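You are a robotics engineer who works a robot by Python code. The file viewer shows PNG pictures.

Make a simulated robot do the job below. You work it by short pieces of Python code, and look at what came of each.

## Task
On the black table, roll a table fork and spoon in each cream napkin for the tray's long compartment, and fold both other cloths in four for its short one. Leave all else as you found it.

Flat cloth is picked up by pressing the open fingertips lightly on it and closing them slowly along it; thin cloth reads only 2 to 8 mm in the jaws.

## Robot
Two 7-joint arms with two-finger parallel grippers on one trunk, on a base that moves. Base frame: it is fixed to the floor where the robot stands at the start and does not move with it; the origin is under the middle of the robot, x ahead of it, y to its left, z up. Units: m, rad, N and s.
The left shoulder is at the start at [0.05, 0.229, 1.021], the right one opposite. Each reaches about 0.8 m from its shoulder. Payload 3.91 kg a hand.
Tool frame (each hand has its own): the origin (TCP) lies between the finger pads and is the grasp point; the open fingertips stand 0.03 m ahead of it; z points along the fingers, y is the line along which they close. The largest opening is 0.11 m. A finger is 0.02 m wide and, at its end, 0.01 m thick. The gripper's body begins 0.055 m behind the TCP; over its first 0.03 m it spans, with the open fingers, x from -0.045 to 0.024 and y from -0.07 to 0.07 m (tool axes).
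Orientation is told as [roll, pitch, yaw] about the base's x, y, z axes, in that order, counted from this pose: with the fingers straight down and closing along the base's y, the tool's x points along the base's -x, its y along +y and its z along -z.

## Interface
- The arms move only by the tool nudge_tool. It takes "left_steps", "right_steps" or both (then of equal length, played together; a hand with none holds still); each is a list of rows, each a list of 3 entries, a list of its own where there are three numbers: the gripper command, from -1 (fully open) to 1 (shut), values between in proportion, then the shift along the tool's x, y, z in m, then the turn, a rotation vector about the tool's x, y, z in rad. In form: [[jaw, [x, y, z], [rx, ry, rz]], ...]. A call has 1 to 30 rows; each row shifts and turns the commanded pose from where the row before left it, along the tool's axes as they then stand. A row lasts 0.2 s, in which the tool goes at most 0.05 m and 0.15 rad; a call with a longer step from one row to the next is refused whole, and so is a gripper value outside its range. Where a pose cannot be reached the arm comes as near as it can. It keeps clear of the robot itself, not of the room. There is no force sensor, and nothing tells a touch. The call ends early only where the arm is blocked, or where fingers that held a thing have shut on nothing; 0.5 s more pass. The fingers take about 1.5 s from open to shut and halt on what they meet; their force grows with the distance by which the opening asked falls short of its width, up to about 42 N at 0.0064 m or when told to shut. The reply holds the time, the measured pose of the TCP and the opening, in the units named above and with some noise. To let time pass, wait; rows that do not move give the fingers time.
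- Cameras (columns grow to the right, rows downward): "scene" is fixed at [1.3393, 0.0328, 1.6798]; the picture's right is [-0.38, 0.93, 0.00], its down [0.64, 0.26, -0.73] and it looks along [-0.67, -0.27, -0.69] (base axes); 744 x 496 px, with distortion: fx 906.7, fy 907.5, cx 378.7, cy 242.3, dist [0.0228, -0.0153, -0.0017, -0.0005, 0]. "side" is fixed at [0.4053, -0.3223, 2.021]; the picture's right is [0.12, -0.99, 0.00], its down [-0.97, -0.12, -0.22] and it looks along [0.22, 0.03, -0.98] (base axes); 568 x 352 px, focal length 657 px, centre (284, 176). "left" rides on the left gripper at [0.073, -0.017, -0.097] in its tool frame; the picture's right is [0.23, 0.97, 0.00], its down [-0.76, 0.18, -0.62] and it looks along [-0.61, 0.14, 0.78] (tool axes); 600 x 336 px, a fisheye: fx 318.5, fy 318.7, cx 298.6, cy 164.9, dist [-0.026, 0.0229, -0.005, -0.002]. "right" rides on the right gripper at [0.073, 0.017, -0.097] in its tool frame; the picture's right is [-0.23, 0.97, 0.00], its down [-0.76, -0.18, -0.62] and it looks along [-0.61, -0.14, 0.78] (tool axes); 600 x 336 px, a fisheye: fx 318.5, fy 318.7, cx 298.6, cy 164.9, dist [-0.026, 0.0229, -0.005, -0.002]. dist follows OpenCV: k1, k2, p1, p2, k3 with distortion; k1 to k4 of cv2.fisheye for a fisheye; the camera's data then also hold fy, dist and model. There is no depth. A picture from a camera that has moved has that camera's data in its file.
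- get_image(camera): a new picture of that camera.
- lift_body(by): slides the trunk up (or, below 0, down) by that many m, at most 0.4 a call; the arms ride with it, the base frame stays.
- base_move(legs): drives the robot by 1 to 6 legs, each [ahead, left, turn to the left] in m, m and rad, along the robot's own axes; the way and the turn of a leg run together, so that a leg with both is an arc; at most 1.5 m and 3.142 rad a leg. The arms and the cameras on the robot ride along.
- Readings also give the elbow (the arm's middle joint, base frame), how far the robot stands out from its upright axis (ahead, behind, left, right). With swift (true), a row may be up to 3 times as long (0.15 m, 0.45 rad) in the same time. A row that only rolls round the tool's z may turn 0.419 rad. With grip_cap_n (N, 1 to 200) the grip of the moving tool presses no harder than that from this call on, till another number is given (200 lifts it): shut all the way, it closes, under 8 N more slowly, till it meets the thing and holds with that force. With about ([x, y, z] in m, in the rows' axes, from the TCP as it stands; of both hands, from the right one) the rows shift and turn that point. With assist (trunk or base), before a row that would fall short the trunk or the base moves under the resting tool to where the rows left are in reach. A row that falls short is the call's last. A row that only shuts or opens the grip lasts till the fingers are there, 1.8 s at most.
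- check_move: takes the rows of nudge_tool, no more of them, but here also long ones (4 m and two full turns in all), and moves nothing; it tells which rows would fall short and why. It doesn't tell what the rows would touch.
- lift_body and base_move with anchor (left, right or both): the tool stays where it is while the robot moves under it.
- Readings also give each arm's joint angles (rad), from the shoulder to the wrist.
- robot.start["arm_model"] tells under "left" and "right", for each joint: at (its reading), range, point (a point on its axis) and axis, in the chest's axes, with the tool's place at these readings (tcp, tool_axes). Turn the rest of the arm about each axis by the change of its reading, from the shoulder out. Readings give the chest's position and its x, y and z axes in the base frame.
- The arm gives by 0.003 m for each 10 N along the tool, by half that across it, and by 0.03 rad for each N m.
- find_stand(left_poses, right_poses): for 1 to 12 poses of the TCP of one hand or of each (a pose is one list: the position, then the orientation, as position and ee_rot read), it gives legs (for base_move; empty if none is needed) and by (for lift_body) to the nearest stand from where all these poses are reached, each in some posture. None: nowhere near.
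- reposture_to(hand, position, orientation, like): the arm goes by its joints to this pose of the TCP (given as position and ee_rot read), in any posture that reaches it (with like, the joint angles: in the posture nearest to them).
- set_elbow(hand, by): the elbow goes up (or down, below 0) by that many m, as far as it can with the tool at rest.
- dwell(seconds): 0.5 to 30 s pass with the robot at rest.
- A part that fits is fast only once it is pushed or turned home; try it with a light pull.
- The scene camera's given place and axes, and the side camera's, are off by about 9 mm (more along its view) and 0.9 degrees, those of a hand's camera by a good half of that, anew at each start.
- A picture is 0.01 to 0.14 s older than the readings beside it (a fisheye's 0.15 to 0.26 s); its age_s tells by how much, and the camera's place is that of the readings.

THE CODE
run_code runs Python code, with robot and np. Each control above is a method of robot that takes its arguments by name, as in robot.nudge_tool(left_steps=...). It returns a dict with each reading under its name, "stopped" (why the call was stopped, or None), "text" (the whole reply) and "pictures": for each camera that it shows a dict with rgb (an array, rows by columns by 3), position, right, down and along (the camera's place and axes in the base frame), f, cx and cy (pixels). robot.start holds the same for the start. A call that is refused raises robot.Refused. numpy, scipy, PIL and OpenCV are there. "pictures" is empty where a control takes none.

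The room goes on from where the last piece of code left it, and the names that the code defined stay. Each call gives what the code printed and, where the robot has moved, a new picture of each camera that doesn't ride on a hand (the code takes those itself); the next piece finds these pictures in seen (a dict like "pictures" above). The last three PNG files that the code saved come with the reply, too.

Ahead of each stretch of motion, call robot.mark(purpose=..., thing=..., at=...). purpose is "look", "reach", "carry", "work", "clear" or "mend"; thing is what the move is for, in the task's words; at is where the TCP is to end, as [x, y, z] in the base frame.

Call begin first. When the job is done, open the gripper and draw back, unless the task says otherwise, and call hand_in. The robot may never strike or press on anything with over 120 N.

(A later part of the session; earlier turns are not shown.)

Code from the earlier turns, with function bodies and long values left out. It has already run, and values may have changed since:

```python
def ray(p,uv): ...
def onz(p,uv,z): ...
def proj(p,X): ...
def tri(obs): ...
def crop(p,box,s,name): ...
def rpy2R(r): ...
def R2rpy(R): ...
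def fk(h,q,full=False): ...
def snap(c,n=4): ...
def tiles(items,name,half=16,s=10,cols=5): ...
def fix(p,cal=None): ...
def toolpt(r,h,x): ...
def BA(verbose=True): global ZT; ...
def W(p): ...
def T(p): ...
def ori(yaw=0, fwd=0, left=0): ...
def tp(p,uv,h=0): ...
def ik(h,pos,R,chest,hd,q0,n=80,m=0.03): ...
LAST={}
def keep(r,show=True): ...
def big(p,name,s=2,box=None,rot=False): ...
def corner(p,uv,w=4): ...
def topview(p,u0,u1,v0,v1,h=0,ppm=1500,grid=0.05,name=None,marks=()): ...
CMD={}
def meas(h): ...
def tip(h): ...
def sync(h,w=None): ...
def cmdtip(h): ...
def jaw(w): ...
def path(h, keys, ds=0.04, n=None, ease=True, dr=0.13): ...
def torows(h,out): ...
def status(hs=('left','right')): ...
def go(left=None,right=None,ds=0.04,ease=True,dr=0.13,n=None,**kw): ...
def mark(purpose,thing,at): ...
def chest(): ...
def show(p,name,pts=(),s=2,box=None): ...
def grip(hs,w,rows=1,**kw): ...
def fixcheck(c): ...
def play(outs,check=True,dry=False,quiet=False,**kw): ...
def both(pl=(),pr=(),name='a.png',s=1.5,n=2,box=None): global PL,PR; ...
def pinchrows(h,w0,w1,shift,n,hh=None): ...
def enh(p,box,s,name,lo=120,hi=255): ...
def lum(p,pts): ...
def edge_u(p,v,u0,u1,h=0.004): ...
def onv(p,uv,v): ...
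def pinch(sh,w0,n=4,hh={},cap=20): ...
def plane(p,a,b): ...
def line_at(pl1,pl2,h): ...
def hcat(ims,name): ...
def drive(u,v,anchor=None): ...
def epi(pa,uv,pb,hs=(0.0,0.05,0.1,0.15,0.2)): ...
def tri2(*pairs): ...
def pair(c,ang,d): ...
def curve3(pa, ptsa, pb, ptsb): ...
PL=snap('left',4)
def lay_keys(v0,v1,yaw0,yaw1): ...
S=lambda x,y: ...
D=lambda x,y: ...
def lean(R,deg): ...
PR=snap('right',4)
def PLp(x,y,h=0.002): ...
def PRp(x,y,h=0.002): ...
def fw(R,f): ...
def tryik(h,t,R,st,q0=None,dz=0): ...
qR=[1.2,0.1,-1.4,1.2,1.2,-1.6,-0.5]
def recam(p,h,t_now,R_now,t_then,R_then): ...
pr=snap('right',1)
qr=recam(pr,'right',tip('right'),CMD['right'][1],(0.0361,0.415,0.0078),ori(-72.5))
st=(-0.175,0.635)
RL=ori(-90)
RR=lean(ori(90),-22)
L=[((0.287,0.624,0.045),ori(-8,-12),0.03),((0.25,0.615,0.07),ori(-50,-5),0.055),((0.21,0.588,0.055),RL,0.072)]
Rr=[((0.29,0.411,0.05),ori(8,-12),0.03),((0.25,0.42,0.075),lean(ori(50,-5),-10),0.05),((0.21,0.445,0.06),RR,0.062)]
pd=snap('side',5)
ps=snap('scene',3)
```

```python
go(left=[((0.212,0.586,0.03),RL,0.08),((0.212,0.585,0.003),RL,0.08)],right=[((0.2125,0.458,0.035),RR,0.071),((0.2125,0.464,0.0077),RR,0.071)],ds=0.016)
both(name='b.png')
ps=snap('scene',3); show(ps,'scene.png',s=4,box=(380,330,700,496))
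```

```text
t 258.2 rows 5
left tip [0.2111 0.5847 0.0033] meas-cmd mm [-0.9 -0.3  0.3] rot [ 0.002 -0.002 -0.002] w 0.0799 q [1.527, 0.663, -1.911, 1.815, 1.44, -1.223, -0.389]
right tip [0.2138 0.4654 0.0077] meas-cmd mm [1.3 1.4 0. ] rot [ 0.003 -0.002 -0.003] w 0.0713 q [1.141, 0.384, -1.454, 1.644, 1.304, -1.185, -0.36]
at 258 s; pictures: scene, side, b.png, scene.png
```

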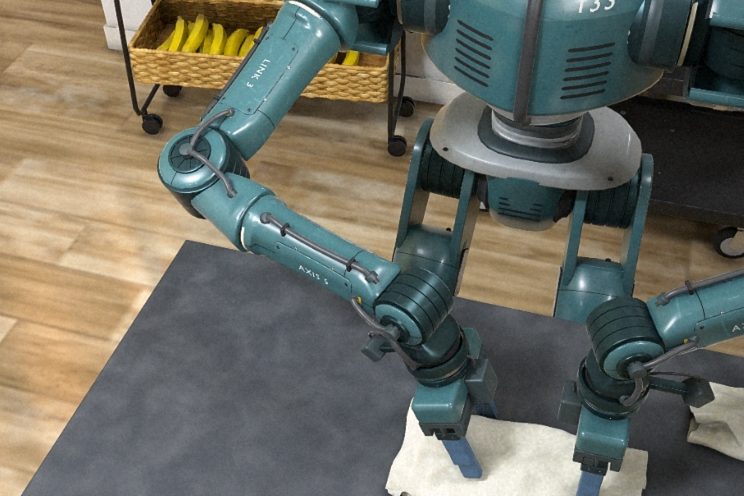

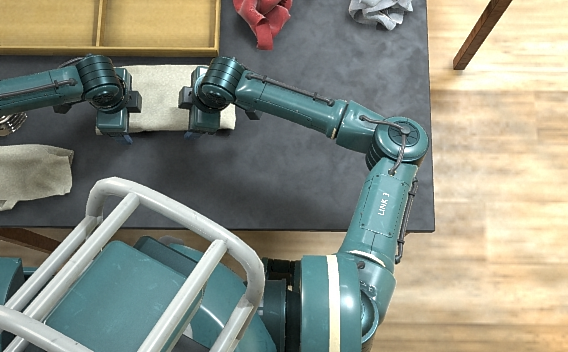

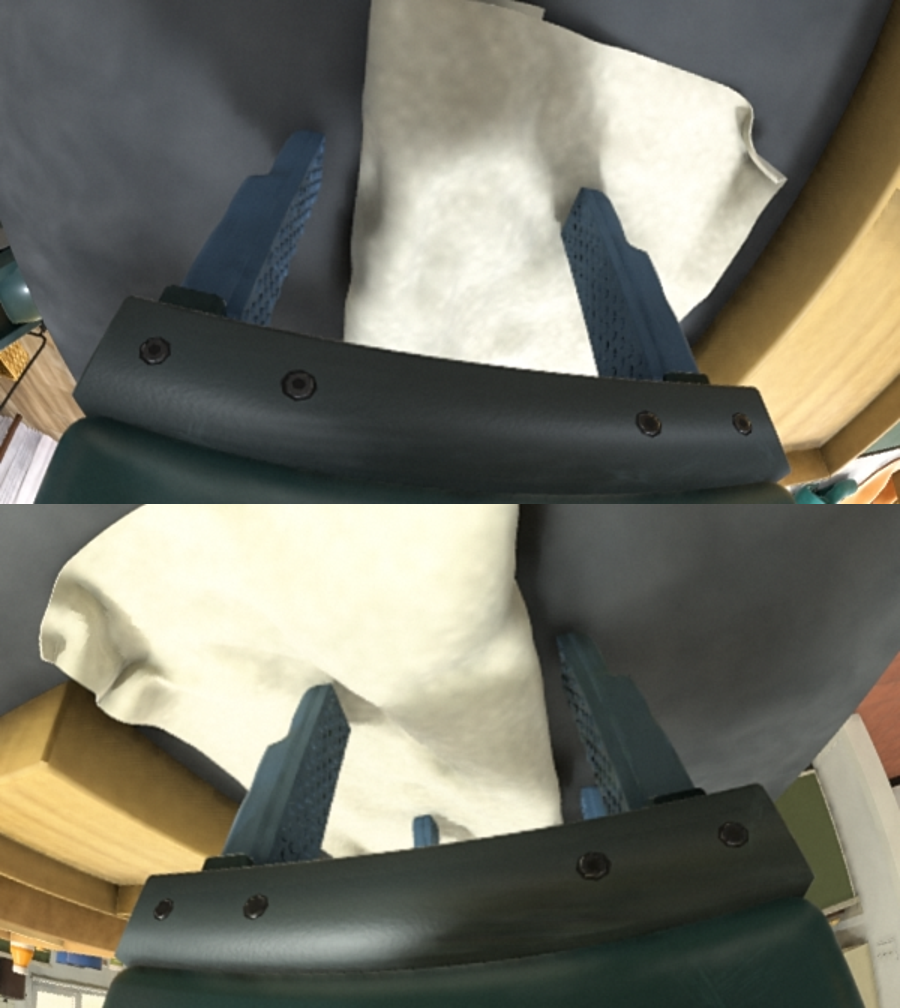

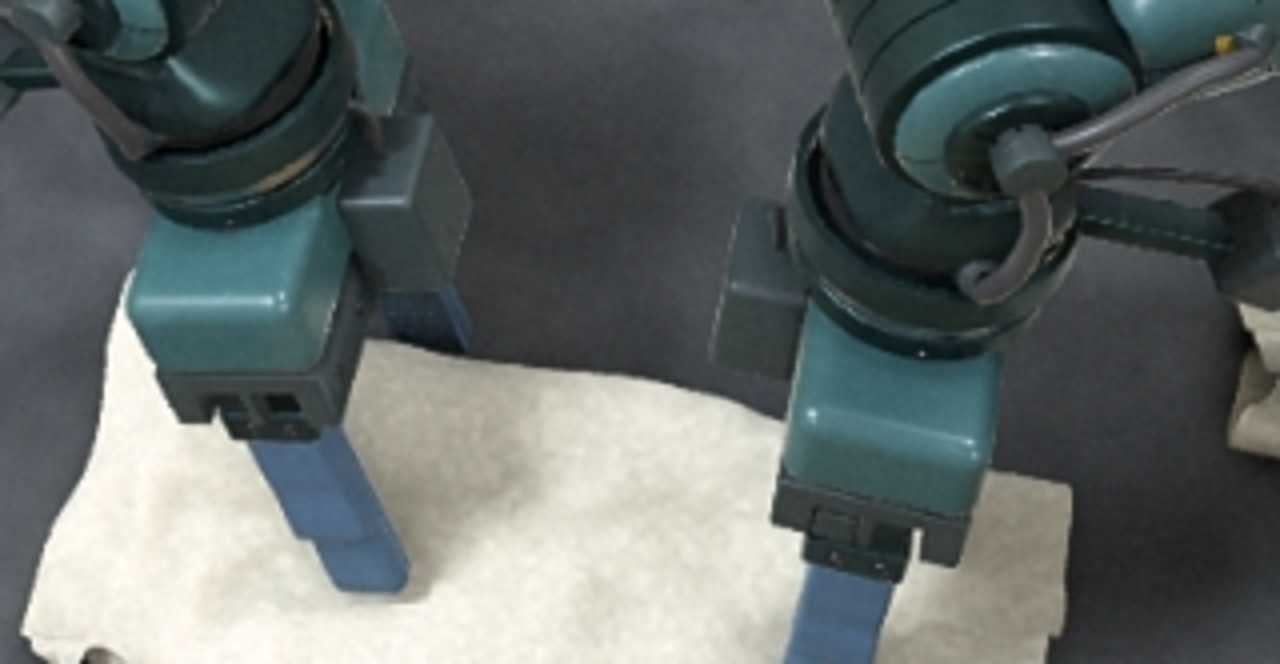

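```python
pinch({'left':(-0.006,0,0),'right':(-0.0045,0,0)},{'left':0.08,'right':0.071},n=7,hh={'left':0.0025,'right':0.0068})
both(name='b.png')
ps=snap('scene',3); show(ps,'scene.png',s=4,box=(380,330,700,496))
pd=snap('side',4); b=topview(pd,0.10,0.34,0.34,0.70,h=0.012,ppm=3200,grid=0.02,name='c.png')
```

```text
STOPPED t: 261.8
left_position: [0.7428, 0.032, 0.8281]
left_ee_rot: [0.002, 0.0, -1.464]
left_grip_width: 0.0337
left_joint angles: [1.525, 0.67, -1.909, 1.831, 1.433, -1.225, -0.377]
left_elbow: [0.5941, 0.2719, 1.1222]
right_position: [0.7602, -0.0974, 0.8305]
right_ee_rot: [-0.009, -0.392, 1.681]
right_grip_width: 0.0297
right_joint angles: [1.138, 0.391, -1.454, 1.662, 1.292, -1.18, -0.351]
right_elbow: [0.6842, -0.459, 1.0191]
left joints allow a turn about the tool's z of: [2.618, -3.316]
right joints allow a turn about the tool's z of: [3.84, -2.618]
trunk travel left (down, up): [-0.361, 0.142]
robot x, y, heading: [0.3293, -0.1641, 0.106]
stands out: [0.49, 0.3, 0.48, 0.39]
chest position: [0.3334, -0.1648, 1.1403]
chest axes: [[0.9945, 0.1045, 0.0001], [-0.1045, 0.9945, 0.0], [-0.0001, 0.0, 1.0]]
stopped in row 4 (right hand): the held thing left the tool; the commanded pose is now the measured one
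left tip [0.2079 0.5845 0.0034] meas-cmd mm [0. 0. 0.] rot [0. 0. 0.] w 0.0337 q [1.525, 0.67, -1.909, 1.831, 1.433, -1.225, -0.377]
right tip [0.2114 0.4655 0.0081] meas-cmd mm [0. 0. 0.] rot [0. 0. 0.] w 0.0297 q [1.138, 0.391, -1.454, 1.662, 1.292, -1.18, -0.351]
Traceback (most recent call last):
  File "code129", line 1, in <module>
    pinch({'left':(-0.006,0,0),'right':(-0.0045,0,0)},{'left':0.08,'right':0.071},n=7,hh={'left':0.0025,'right':0.0068})
    ~~~~~^^^^^^^^^^^^^^^^^^^^^^^^^^^^^^^^^^^^^^^^^^^^^^^^^^^^^^^^^^^^^^^^^^^^^^^^^^^^^^^^^^^^^^^^^^^^^^^^^^^^^^^^^^^^^^^
  File "code49", line 4, in pinch
    return play({h:pinchrows(h,w0[h] if isinstance(w0,dict) else w0,0.0,s,n,hh.get(h))+pinchrows(h,0,0,s,1,hh.get(h)) for h,s in sh.items()},grip_cap_n=cap)
  File "code22", line 16, in play
    status(outs);raise RuntimeError('stopped')
                 ^^^^^^^^^^^^^^^^^^^^^^^^^^^^^
RuntimeError: stopped
at 262 s; pictures: scene, side
```

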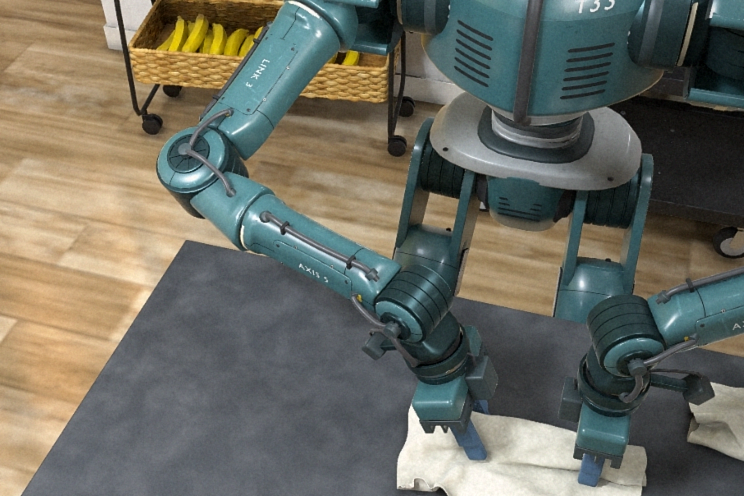

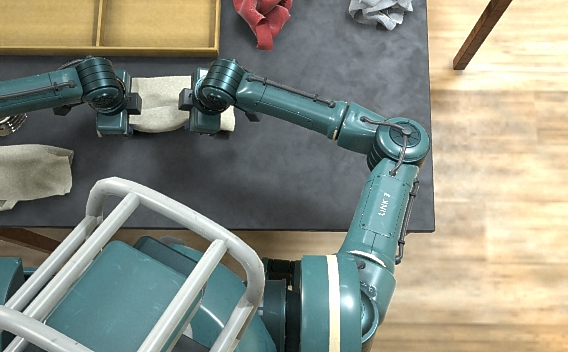

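```python
both(name='b.png',n=4)
ps=snap('scene',5); show(ps,'scene.png',s=4,box=(380,330,700,496))
pd=snap('side',5); b=topview(pd,0.10,0.34,0.34,0.70,h=0.012,ppm=3200,grid=0.02,name='c.png')
```

```text
at 262 s; pictures: b.png, scene.png, c.png
```

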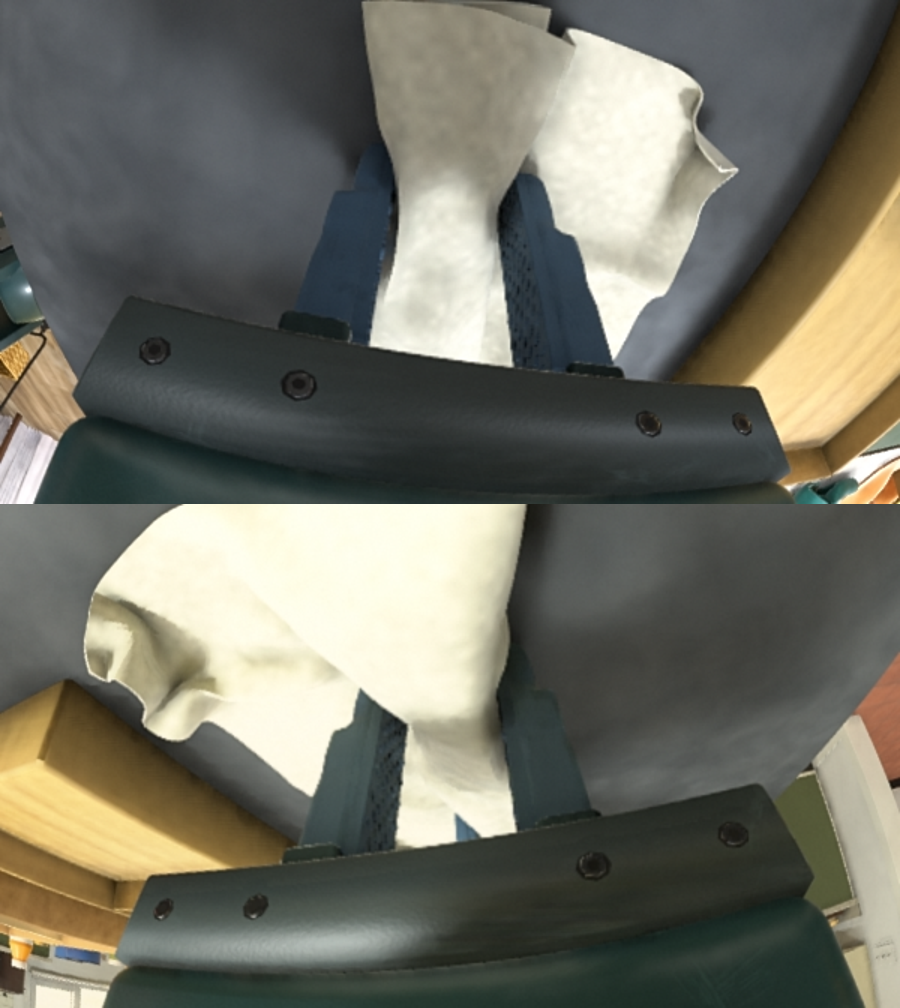

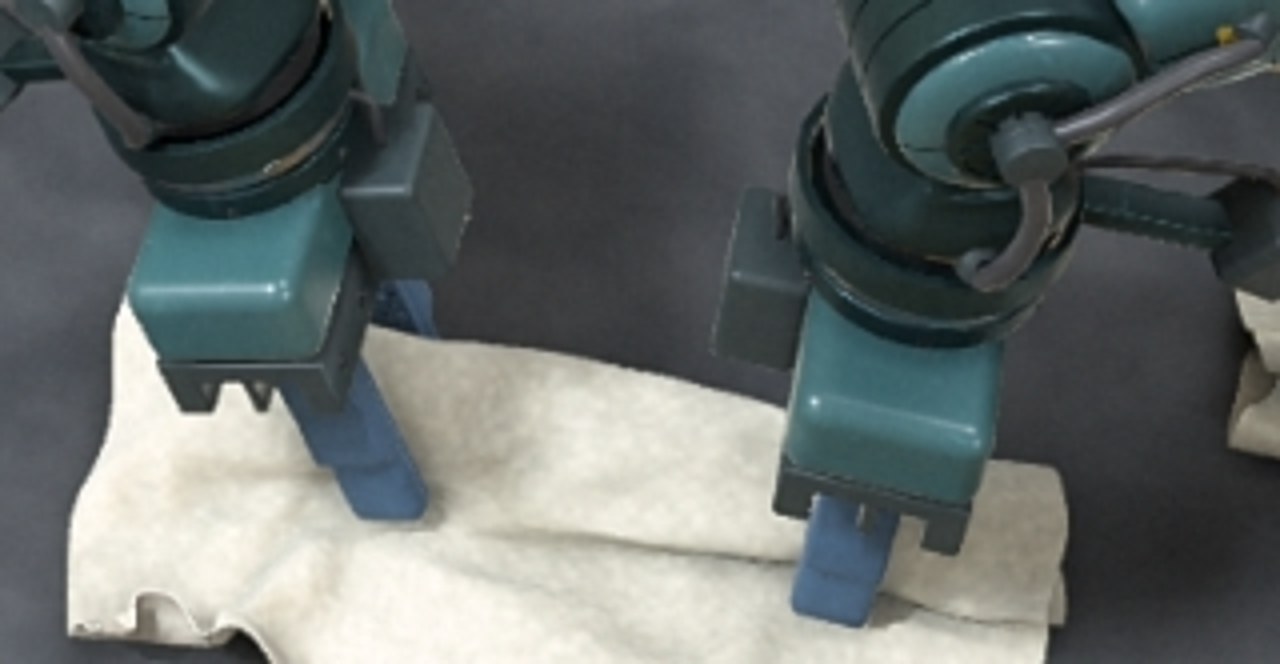

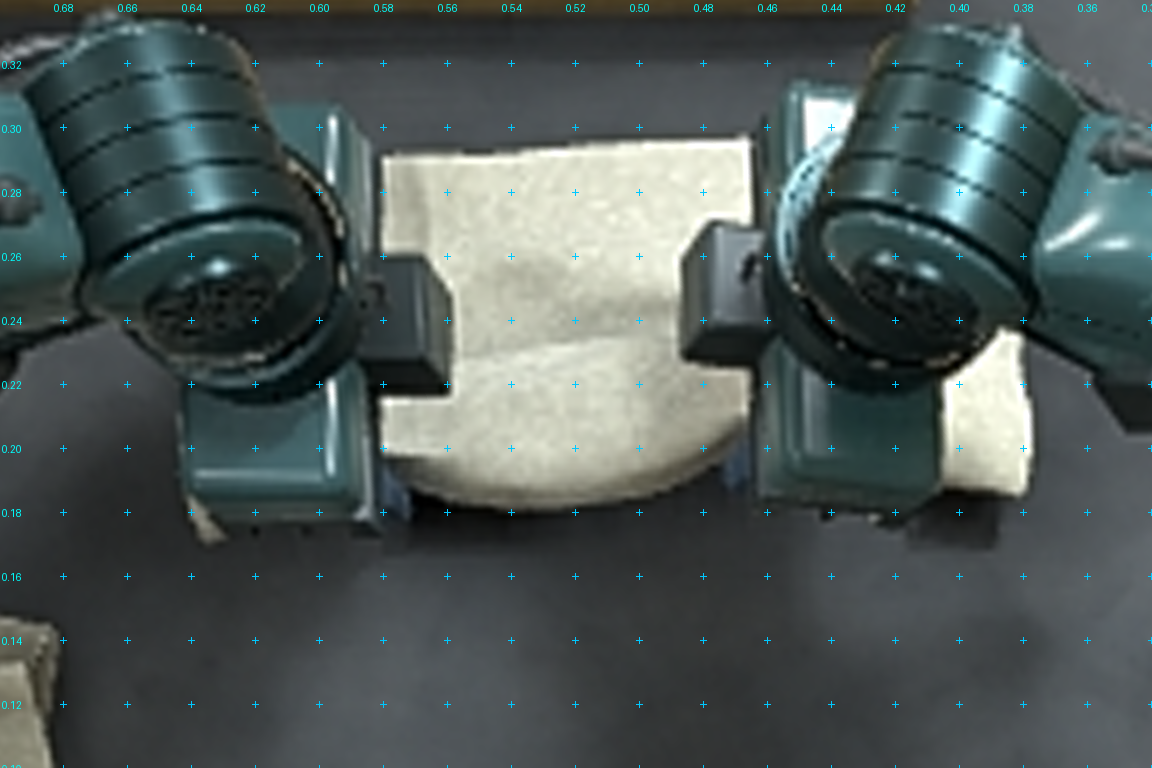

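```python
CMD['left'][1]=RL; CMD['right'][1]=RR
try:
    pinch({'left':(-0.001,0,0)},0.033,n=3,hh={'left':0.0027})
except RuntimeError as e: print(e)
try:
    pinch({'right':(-0.001,0,0)},0.029,n=3,hh={'right':0.0072})
except RuntimeError as e: print(e)
both(name='b.png',n=3)
ps=snap('scene',3); show(ps,'scene.png',s=4,box=(380,330,700,496))
```

```text
t 263.8 rows 4
left tip [0.2083 0.5845 0.0034] meas-cmd mm [ 1.5 -0.1  0.7] rot [-0.002 -0.011  0.006] w 0.0139 q [1.524, 0.672, -1.909, 1.836, 1.424, -1.222, -0.363]
t 265.8 rows 4
right tip [0.2107 0.4651 0.0087] meas-cmd mm [ 0.6 -0.1  1.5] rot [ 0.01  -0.011 -0.003] w 0.0152 q [1.136, 0.394, -1.452, 1.667, 1.288, -1.178, -0.347]
at 266 s; pictures: scene, side, b.png, scene.png
```

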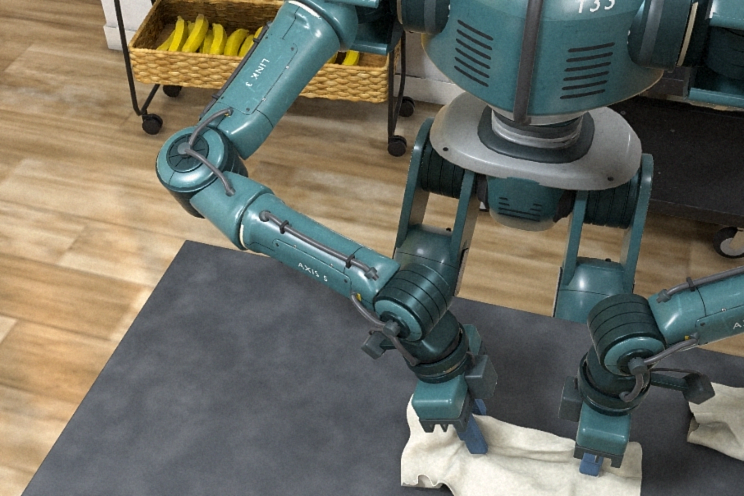

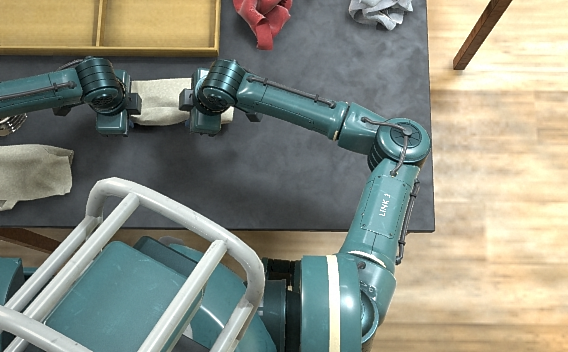

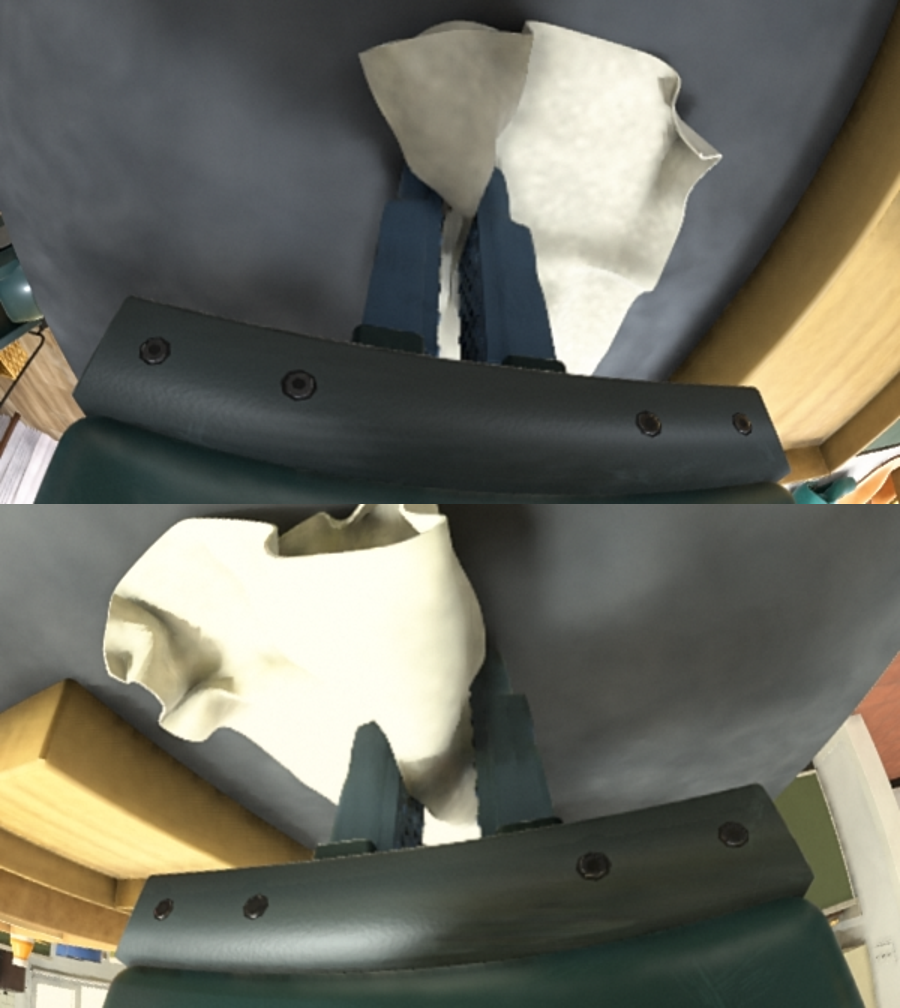

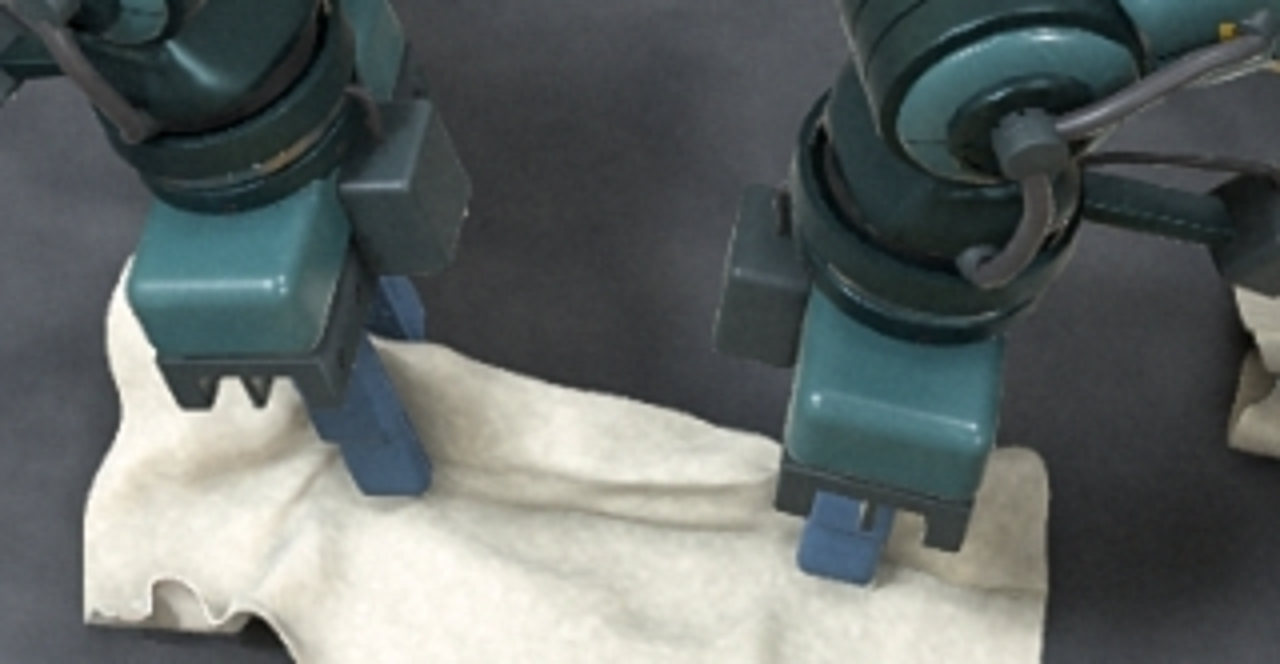

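```python
tl=cmdtip('left'); tr=cmdtip('right'); print(tl,tr)
dLR=tl-tr
def rollkeys(seq):
    # seq: (u,v of right tip,lift above table,fwd lean)
    L=[];Rr=[]
    for u,v,h,f in seq:
        Rr.append(((u,v,h+0.0045),fw(RR,f),None)); L.append(((u-0.002,v+dLR[1],h),fw(RL,f),None))
    return L,Rr
mark('carry','rolled napkin',(0.46,0.742,0.015))
L,Rr=rollkeys([(0.214,tr[1],0.04,0),(0.23,tr[1],0.10,0)])
go(left=L,right=Rr,ds=0.018)
both(name='b.png',n=3)
ps=snap('scene',3); show(ps,'scene.png',s=4,box=(380,300,700,496))
```

```text
[0.2068 0.5845 0.0027] [0.2101 0.4652 0.0072]
t 268.0 rows 7
left tip [0.2279 0.5845 0.1004] meas-cmd mm [-0.1 -0.   0.4] rot [-0.002 -0.003  0.006] w 0.0063 q [1.693, 0.688, -1.806, 1.826, 1.62, -1.391, -0.438]
right tip [0.2298 0.4647 0.1046] meas-cmd mm [-0.2 -0.6  0.1] rot [ 0.007 -0.011 -0.003] w 0.0149 q [1.288, 0.382, -1.337, 1.677, 1.436, -1.346, -0.332]
at 270 s; pictures: scene, side, b.png, scene.png
```

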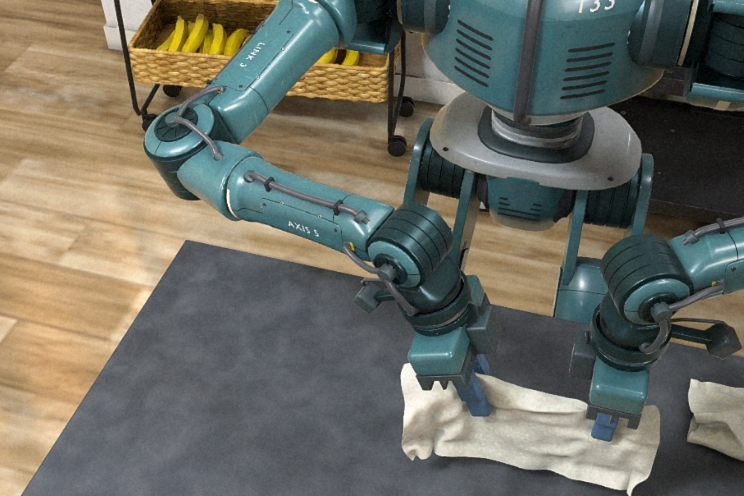

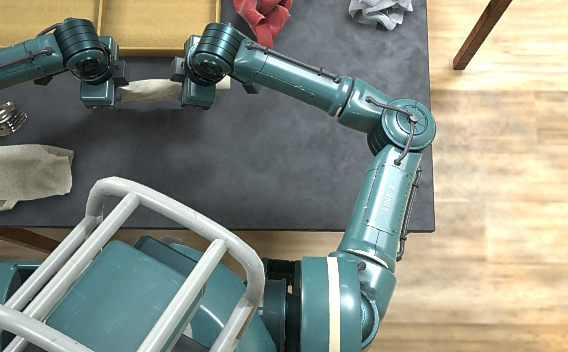

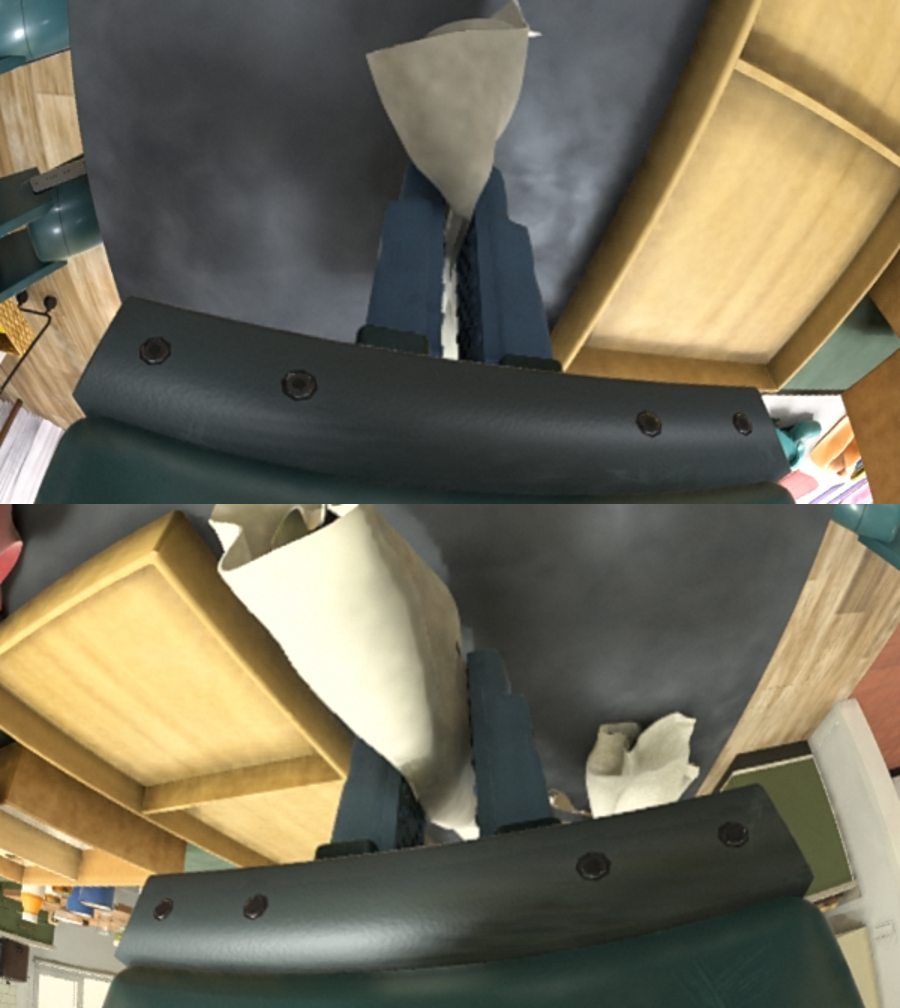

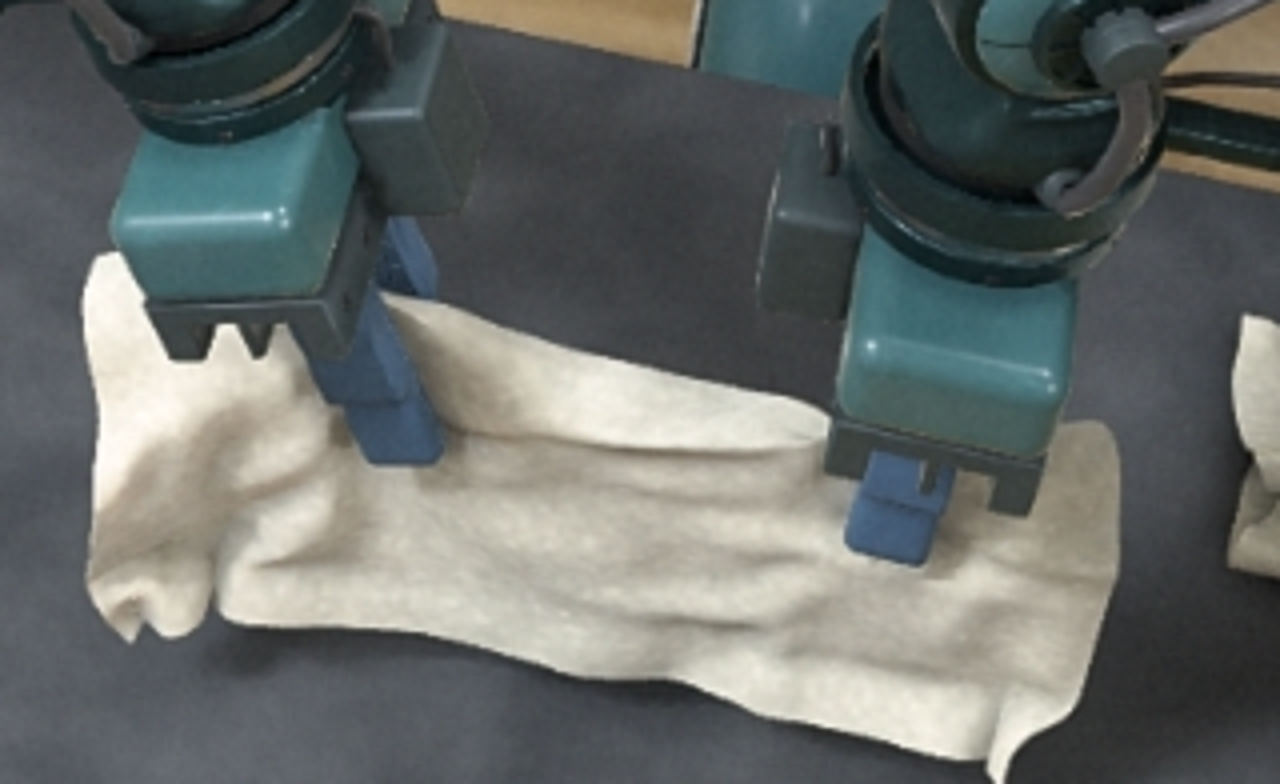

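```python
drive(-0.177,0.635)
print(LAST['text'] if 'text' in LAST else '')
both(name='b.png',n=3)
ps=snap('scene',3); show(ps,'scene.png',s=3,box=(380,150,744,496))
```

```text
stopped None chest [-0.1771  0.6345  0.3461] -0.00380626417802557
left tip [0.2713 0.7857 0.1002] meas-cmd mm [0. 0. 0.] rot [0. 0. 0.] w 0.0063 q [1.693, 0.686, -1.806, 1.824, 1.62, -1.393, -0.438]
right tip [0.2725 0.6658 0.1045] meas-cmd mm [0. 0. 0.] rot [0. 0. 0.] w 0.0149 q [1.288, 0.384, -1.337, 1.679, 1.436, -1.344, -0.33]
at 278 s; pictures: scene, side, b.png, scene.png
```

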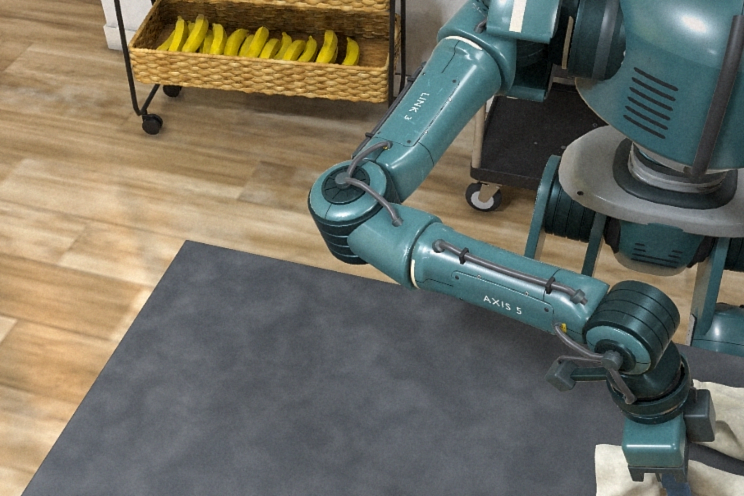

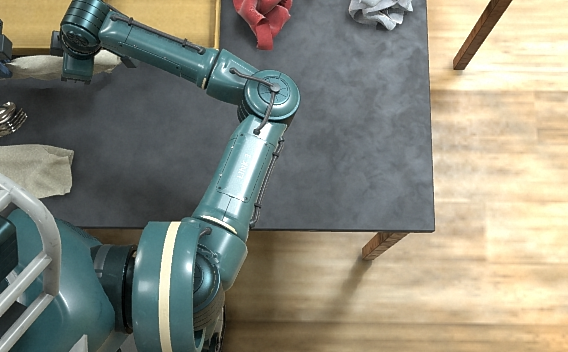

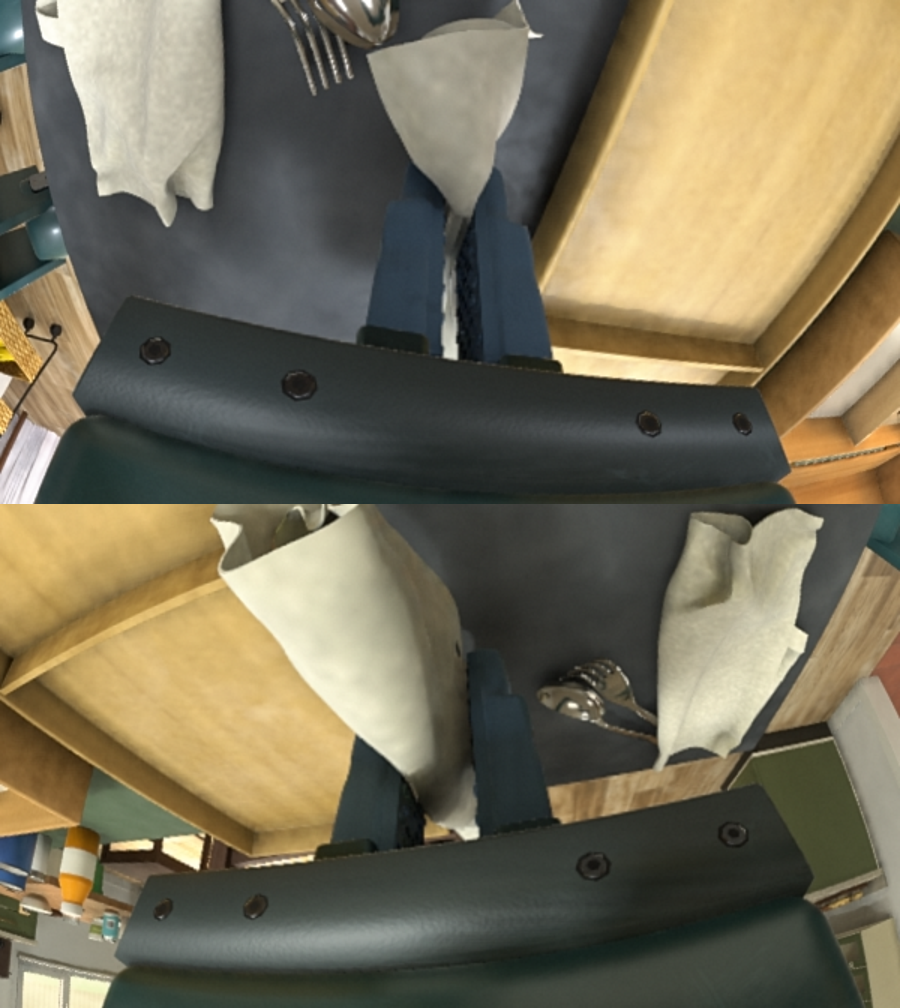

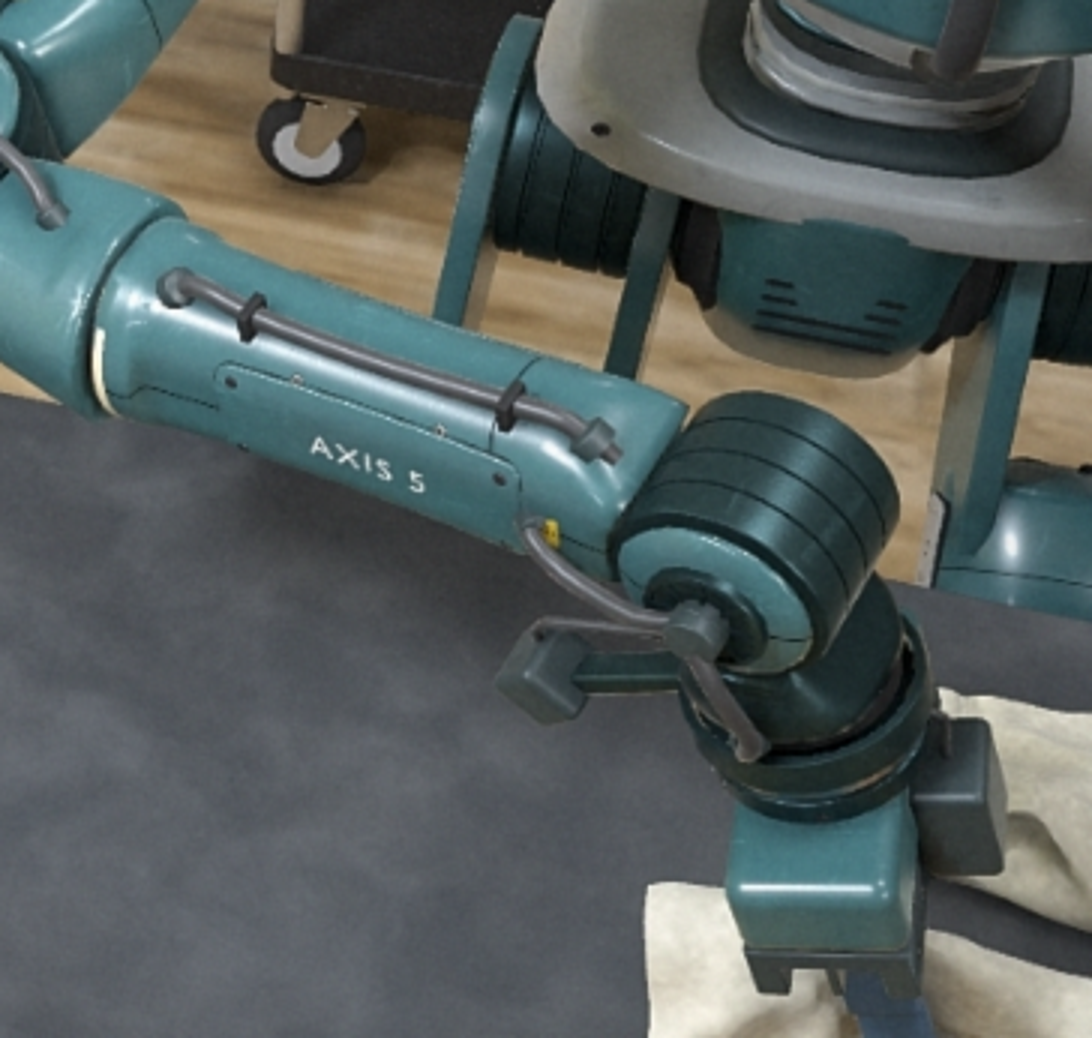

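```python
def wire(p,name,segs,s=2,box=None):
    import cv2
    from PIL import Image, ImageDraw
    im=Image.fromarray(np.clip(p['rgb'],0,255).astype(np.uint8)).resize((p['rgb'].shape[1]*s,p['rgb'].shape[0]*s),Image.LANCZOS)
    d=ImageDraw.Draw(im);f=fix(p)
    for a,b,col in segs:
        P=np.array([W(x) for x in np.linspace(a,b,25)])
        ok=((P-f['position'])@f['along'])>0.02
        if ok.sum()<2: continue
        px=np.array([np.ravel(proj(f,x)) for x in P[ok]])
        for x,y in px: d.ellipse([(x+.5)*s-1,(y+.5)*s-1,(x+.5)*s+1,(y+.5)*s+1],fill=col)
    if box: im=im.crop([c*s for c in box])
    im.save(name)
def traysegs(fl=0.004):
    S=[]
    for u in (0.343,0.58): S.append(((u,0.413,0.03),(u,0.997,0.03),'red'))
    for v in (0.413,0.647,0.997): S.append(((0.343,v,0.03),(0.58,v,0.03),'red'))
    S.append(((0.343,0.413,0),(0.343,0.997,0),'lime'))
    S.append(((0.574,0.42,fl),(0.574,0.991,fl),'blue'))
    for v in (0.42,0.644,0.651,0.991): S.append(((0.349,v,fl),(0.574,v,fl),'blue'))
    return S
wire(PL,'a.png',traysegs()); wire(PR,'b.png',traysegs())
```

```text
at 278 s; pictures: a.png, b.png
```

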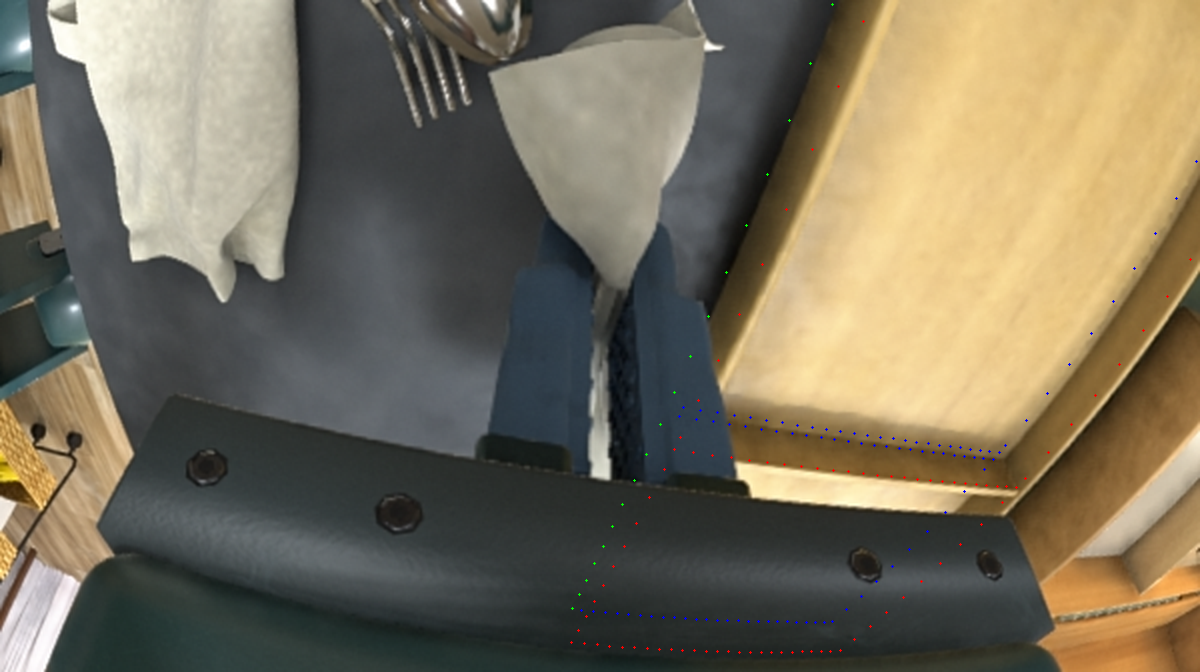

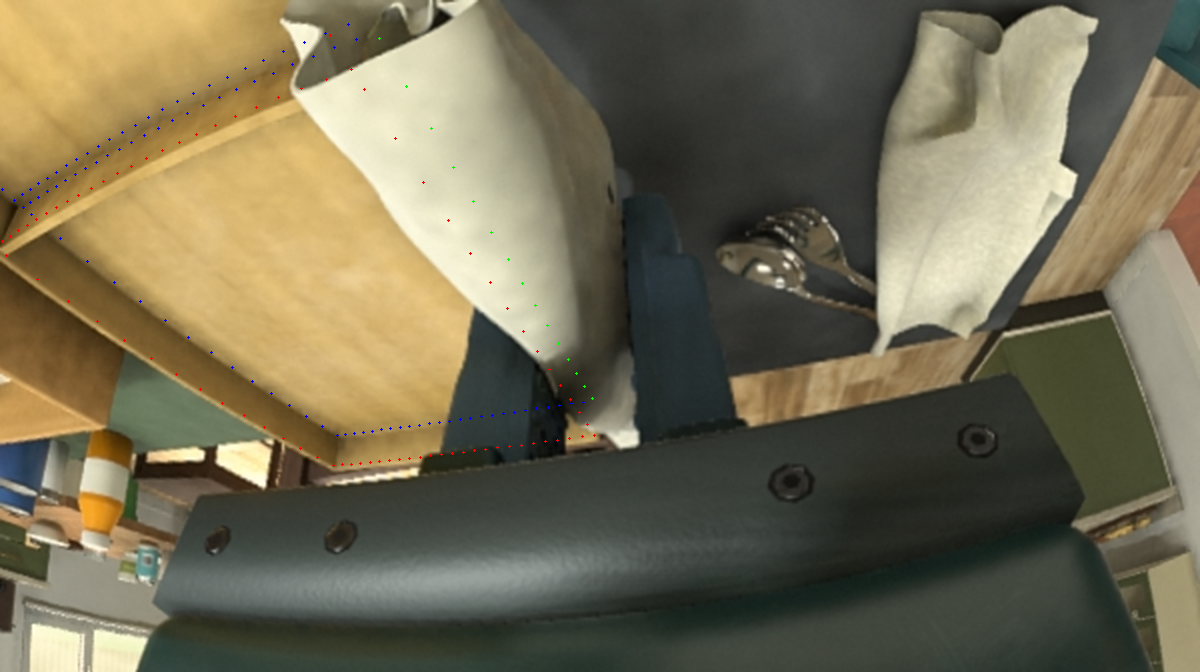

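```python
for h in (0.03,0.033,0.036,0.04):
    print(h,'L div top near/far edge',tp(PL,(900/2,477/2),h)[0][1],tp(PL,(900/2,484/2),h)[0][1],' R',tp(PR,(150/2,165/2),h)[0][1],tp(PR,(150/2,176/2),h)[0][1], 'near wall top', tp(PL,(800/2,203/2),h)[0][0],tp(PL,(806/2,215/2),h)[0][0])
for h in (0.0,0.003,0.006,0.009):
    print(h,'L div foot',tp(PL,(900/2,447/2),h)[0][1],'R div foot',tp(PR,(150/2,118/2),h)[0][1],'near wall foot',tp(PL,(770/2,180/2),h)[0][0], 'far foot',tp(PL,(1100/2,345/2),h)[0][0],tp(PR,(200/2,345/2),h)[0][0])
print(tri2((PL,(1015/2,492/2)),(PR,(6/2,252/2))))
show(PL,'a.png',s=5,box=(340,60,600,270)); show(PR,'b.png',s=6,box=(0,10,200,150))
```

```text
0.03 L div top near/far edge 0.6465856881559743 0.64076339371413  R 0.6511004298571407 0.6559534505341301 near wall top 0.3472692579743111 0.35146631385241667
0.033 L div top near/far edge 0.6498410406303075 0.644107562910612  R 0.6492337360563794 0.6539984071465645 near wall top 0.34581737379004285 0.3499504052960574
0.036 L div top near/far edge 0.6530963931046406 0.6474517321070938  R 0.647367042255618 0.6520433637589991 near wall top 0.34436548960577473 0.3484344967396983
0.04 L div top near/far edge 0.6574368630704183 0.6519106243690698  R 0.6448781171879362 0.6494366392422449 near wall top 0.34242964402675047 0.34641328533121923
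0.0 L div foot 0.6405984257013227 R div foot 0.6472526025521247 near wall foot 0.3454183939303808 far foot 0.5970797875433084 0.5809843246344051
0.003 L div foot 0.6435021588006259 R div foot 0.645732664521481 near wall foot 0.3441831719807442 far foot 0.5925136859622134 0.5759315737048948
0.006 L div foot 0.6464058918999293 R div foot 0.6442127264908374 near wall foot 0.3429479500311077 far foot 0.5879475843811183 0.5708788227753844
0.009 L div foot 0.6493096249992325 R div foot 0.6426927884601936 near wall foot 0.3417127280814712 far foot 0.5833814828000234 0.5658260718458741
(array([0.5688, 0.6516, 0.0367]), [0.0021, 0.0021])
at 278 s; pictures: a.png, b.png
```

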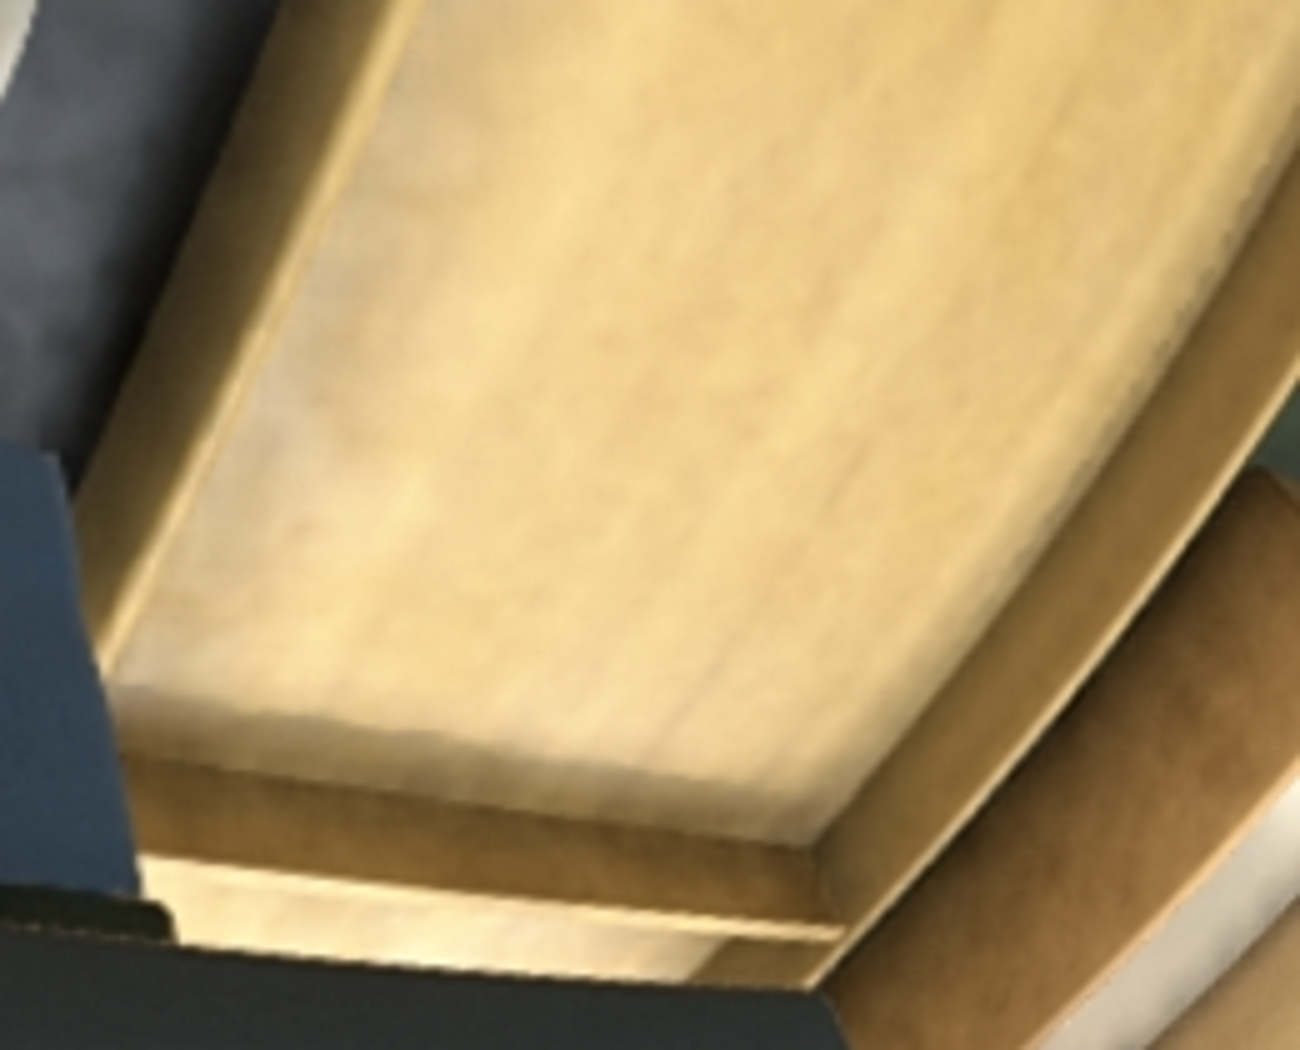

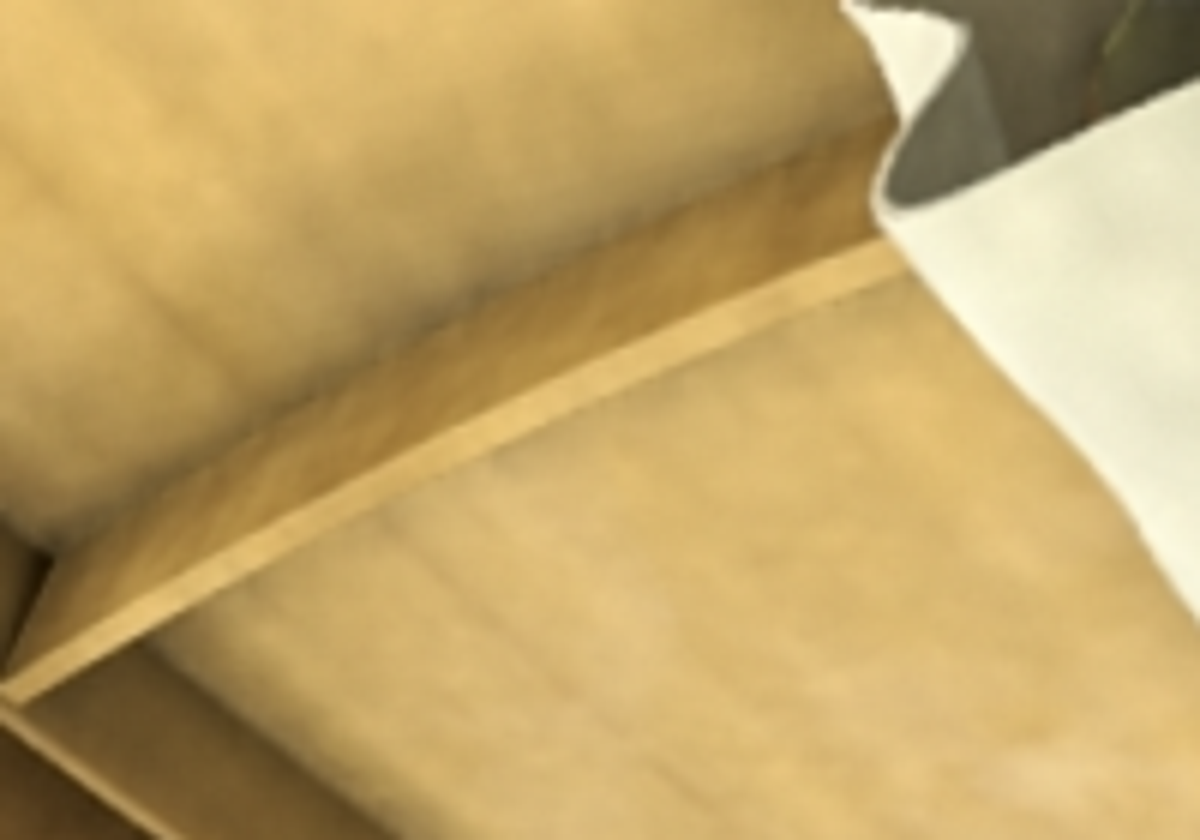

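```python
seq=[(0.285,0.725,0.09,2),(0.315,0.753,0.064,6),(0.36,0.755,0.057,10),(0.40,0.755,0.050,14),(0.435,0.755,0.033,18),(0.46,0.755,0.021,20)]
L,Rr=rollkeys(seq)
c=go(left=L,right=Rr,ds=0.022,dry=True)
```

```text
13 every row is in reach
at 278 s; pictures: scene, side
```

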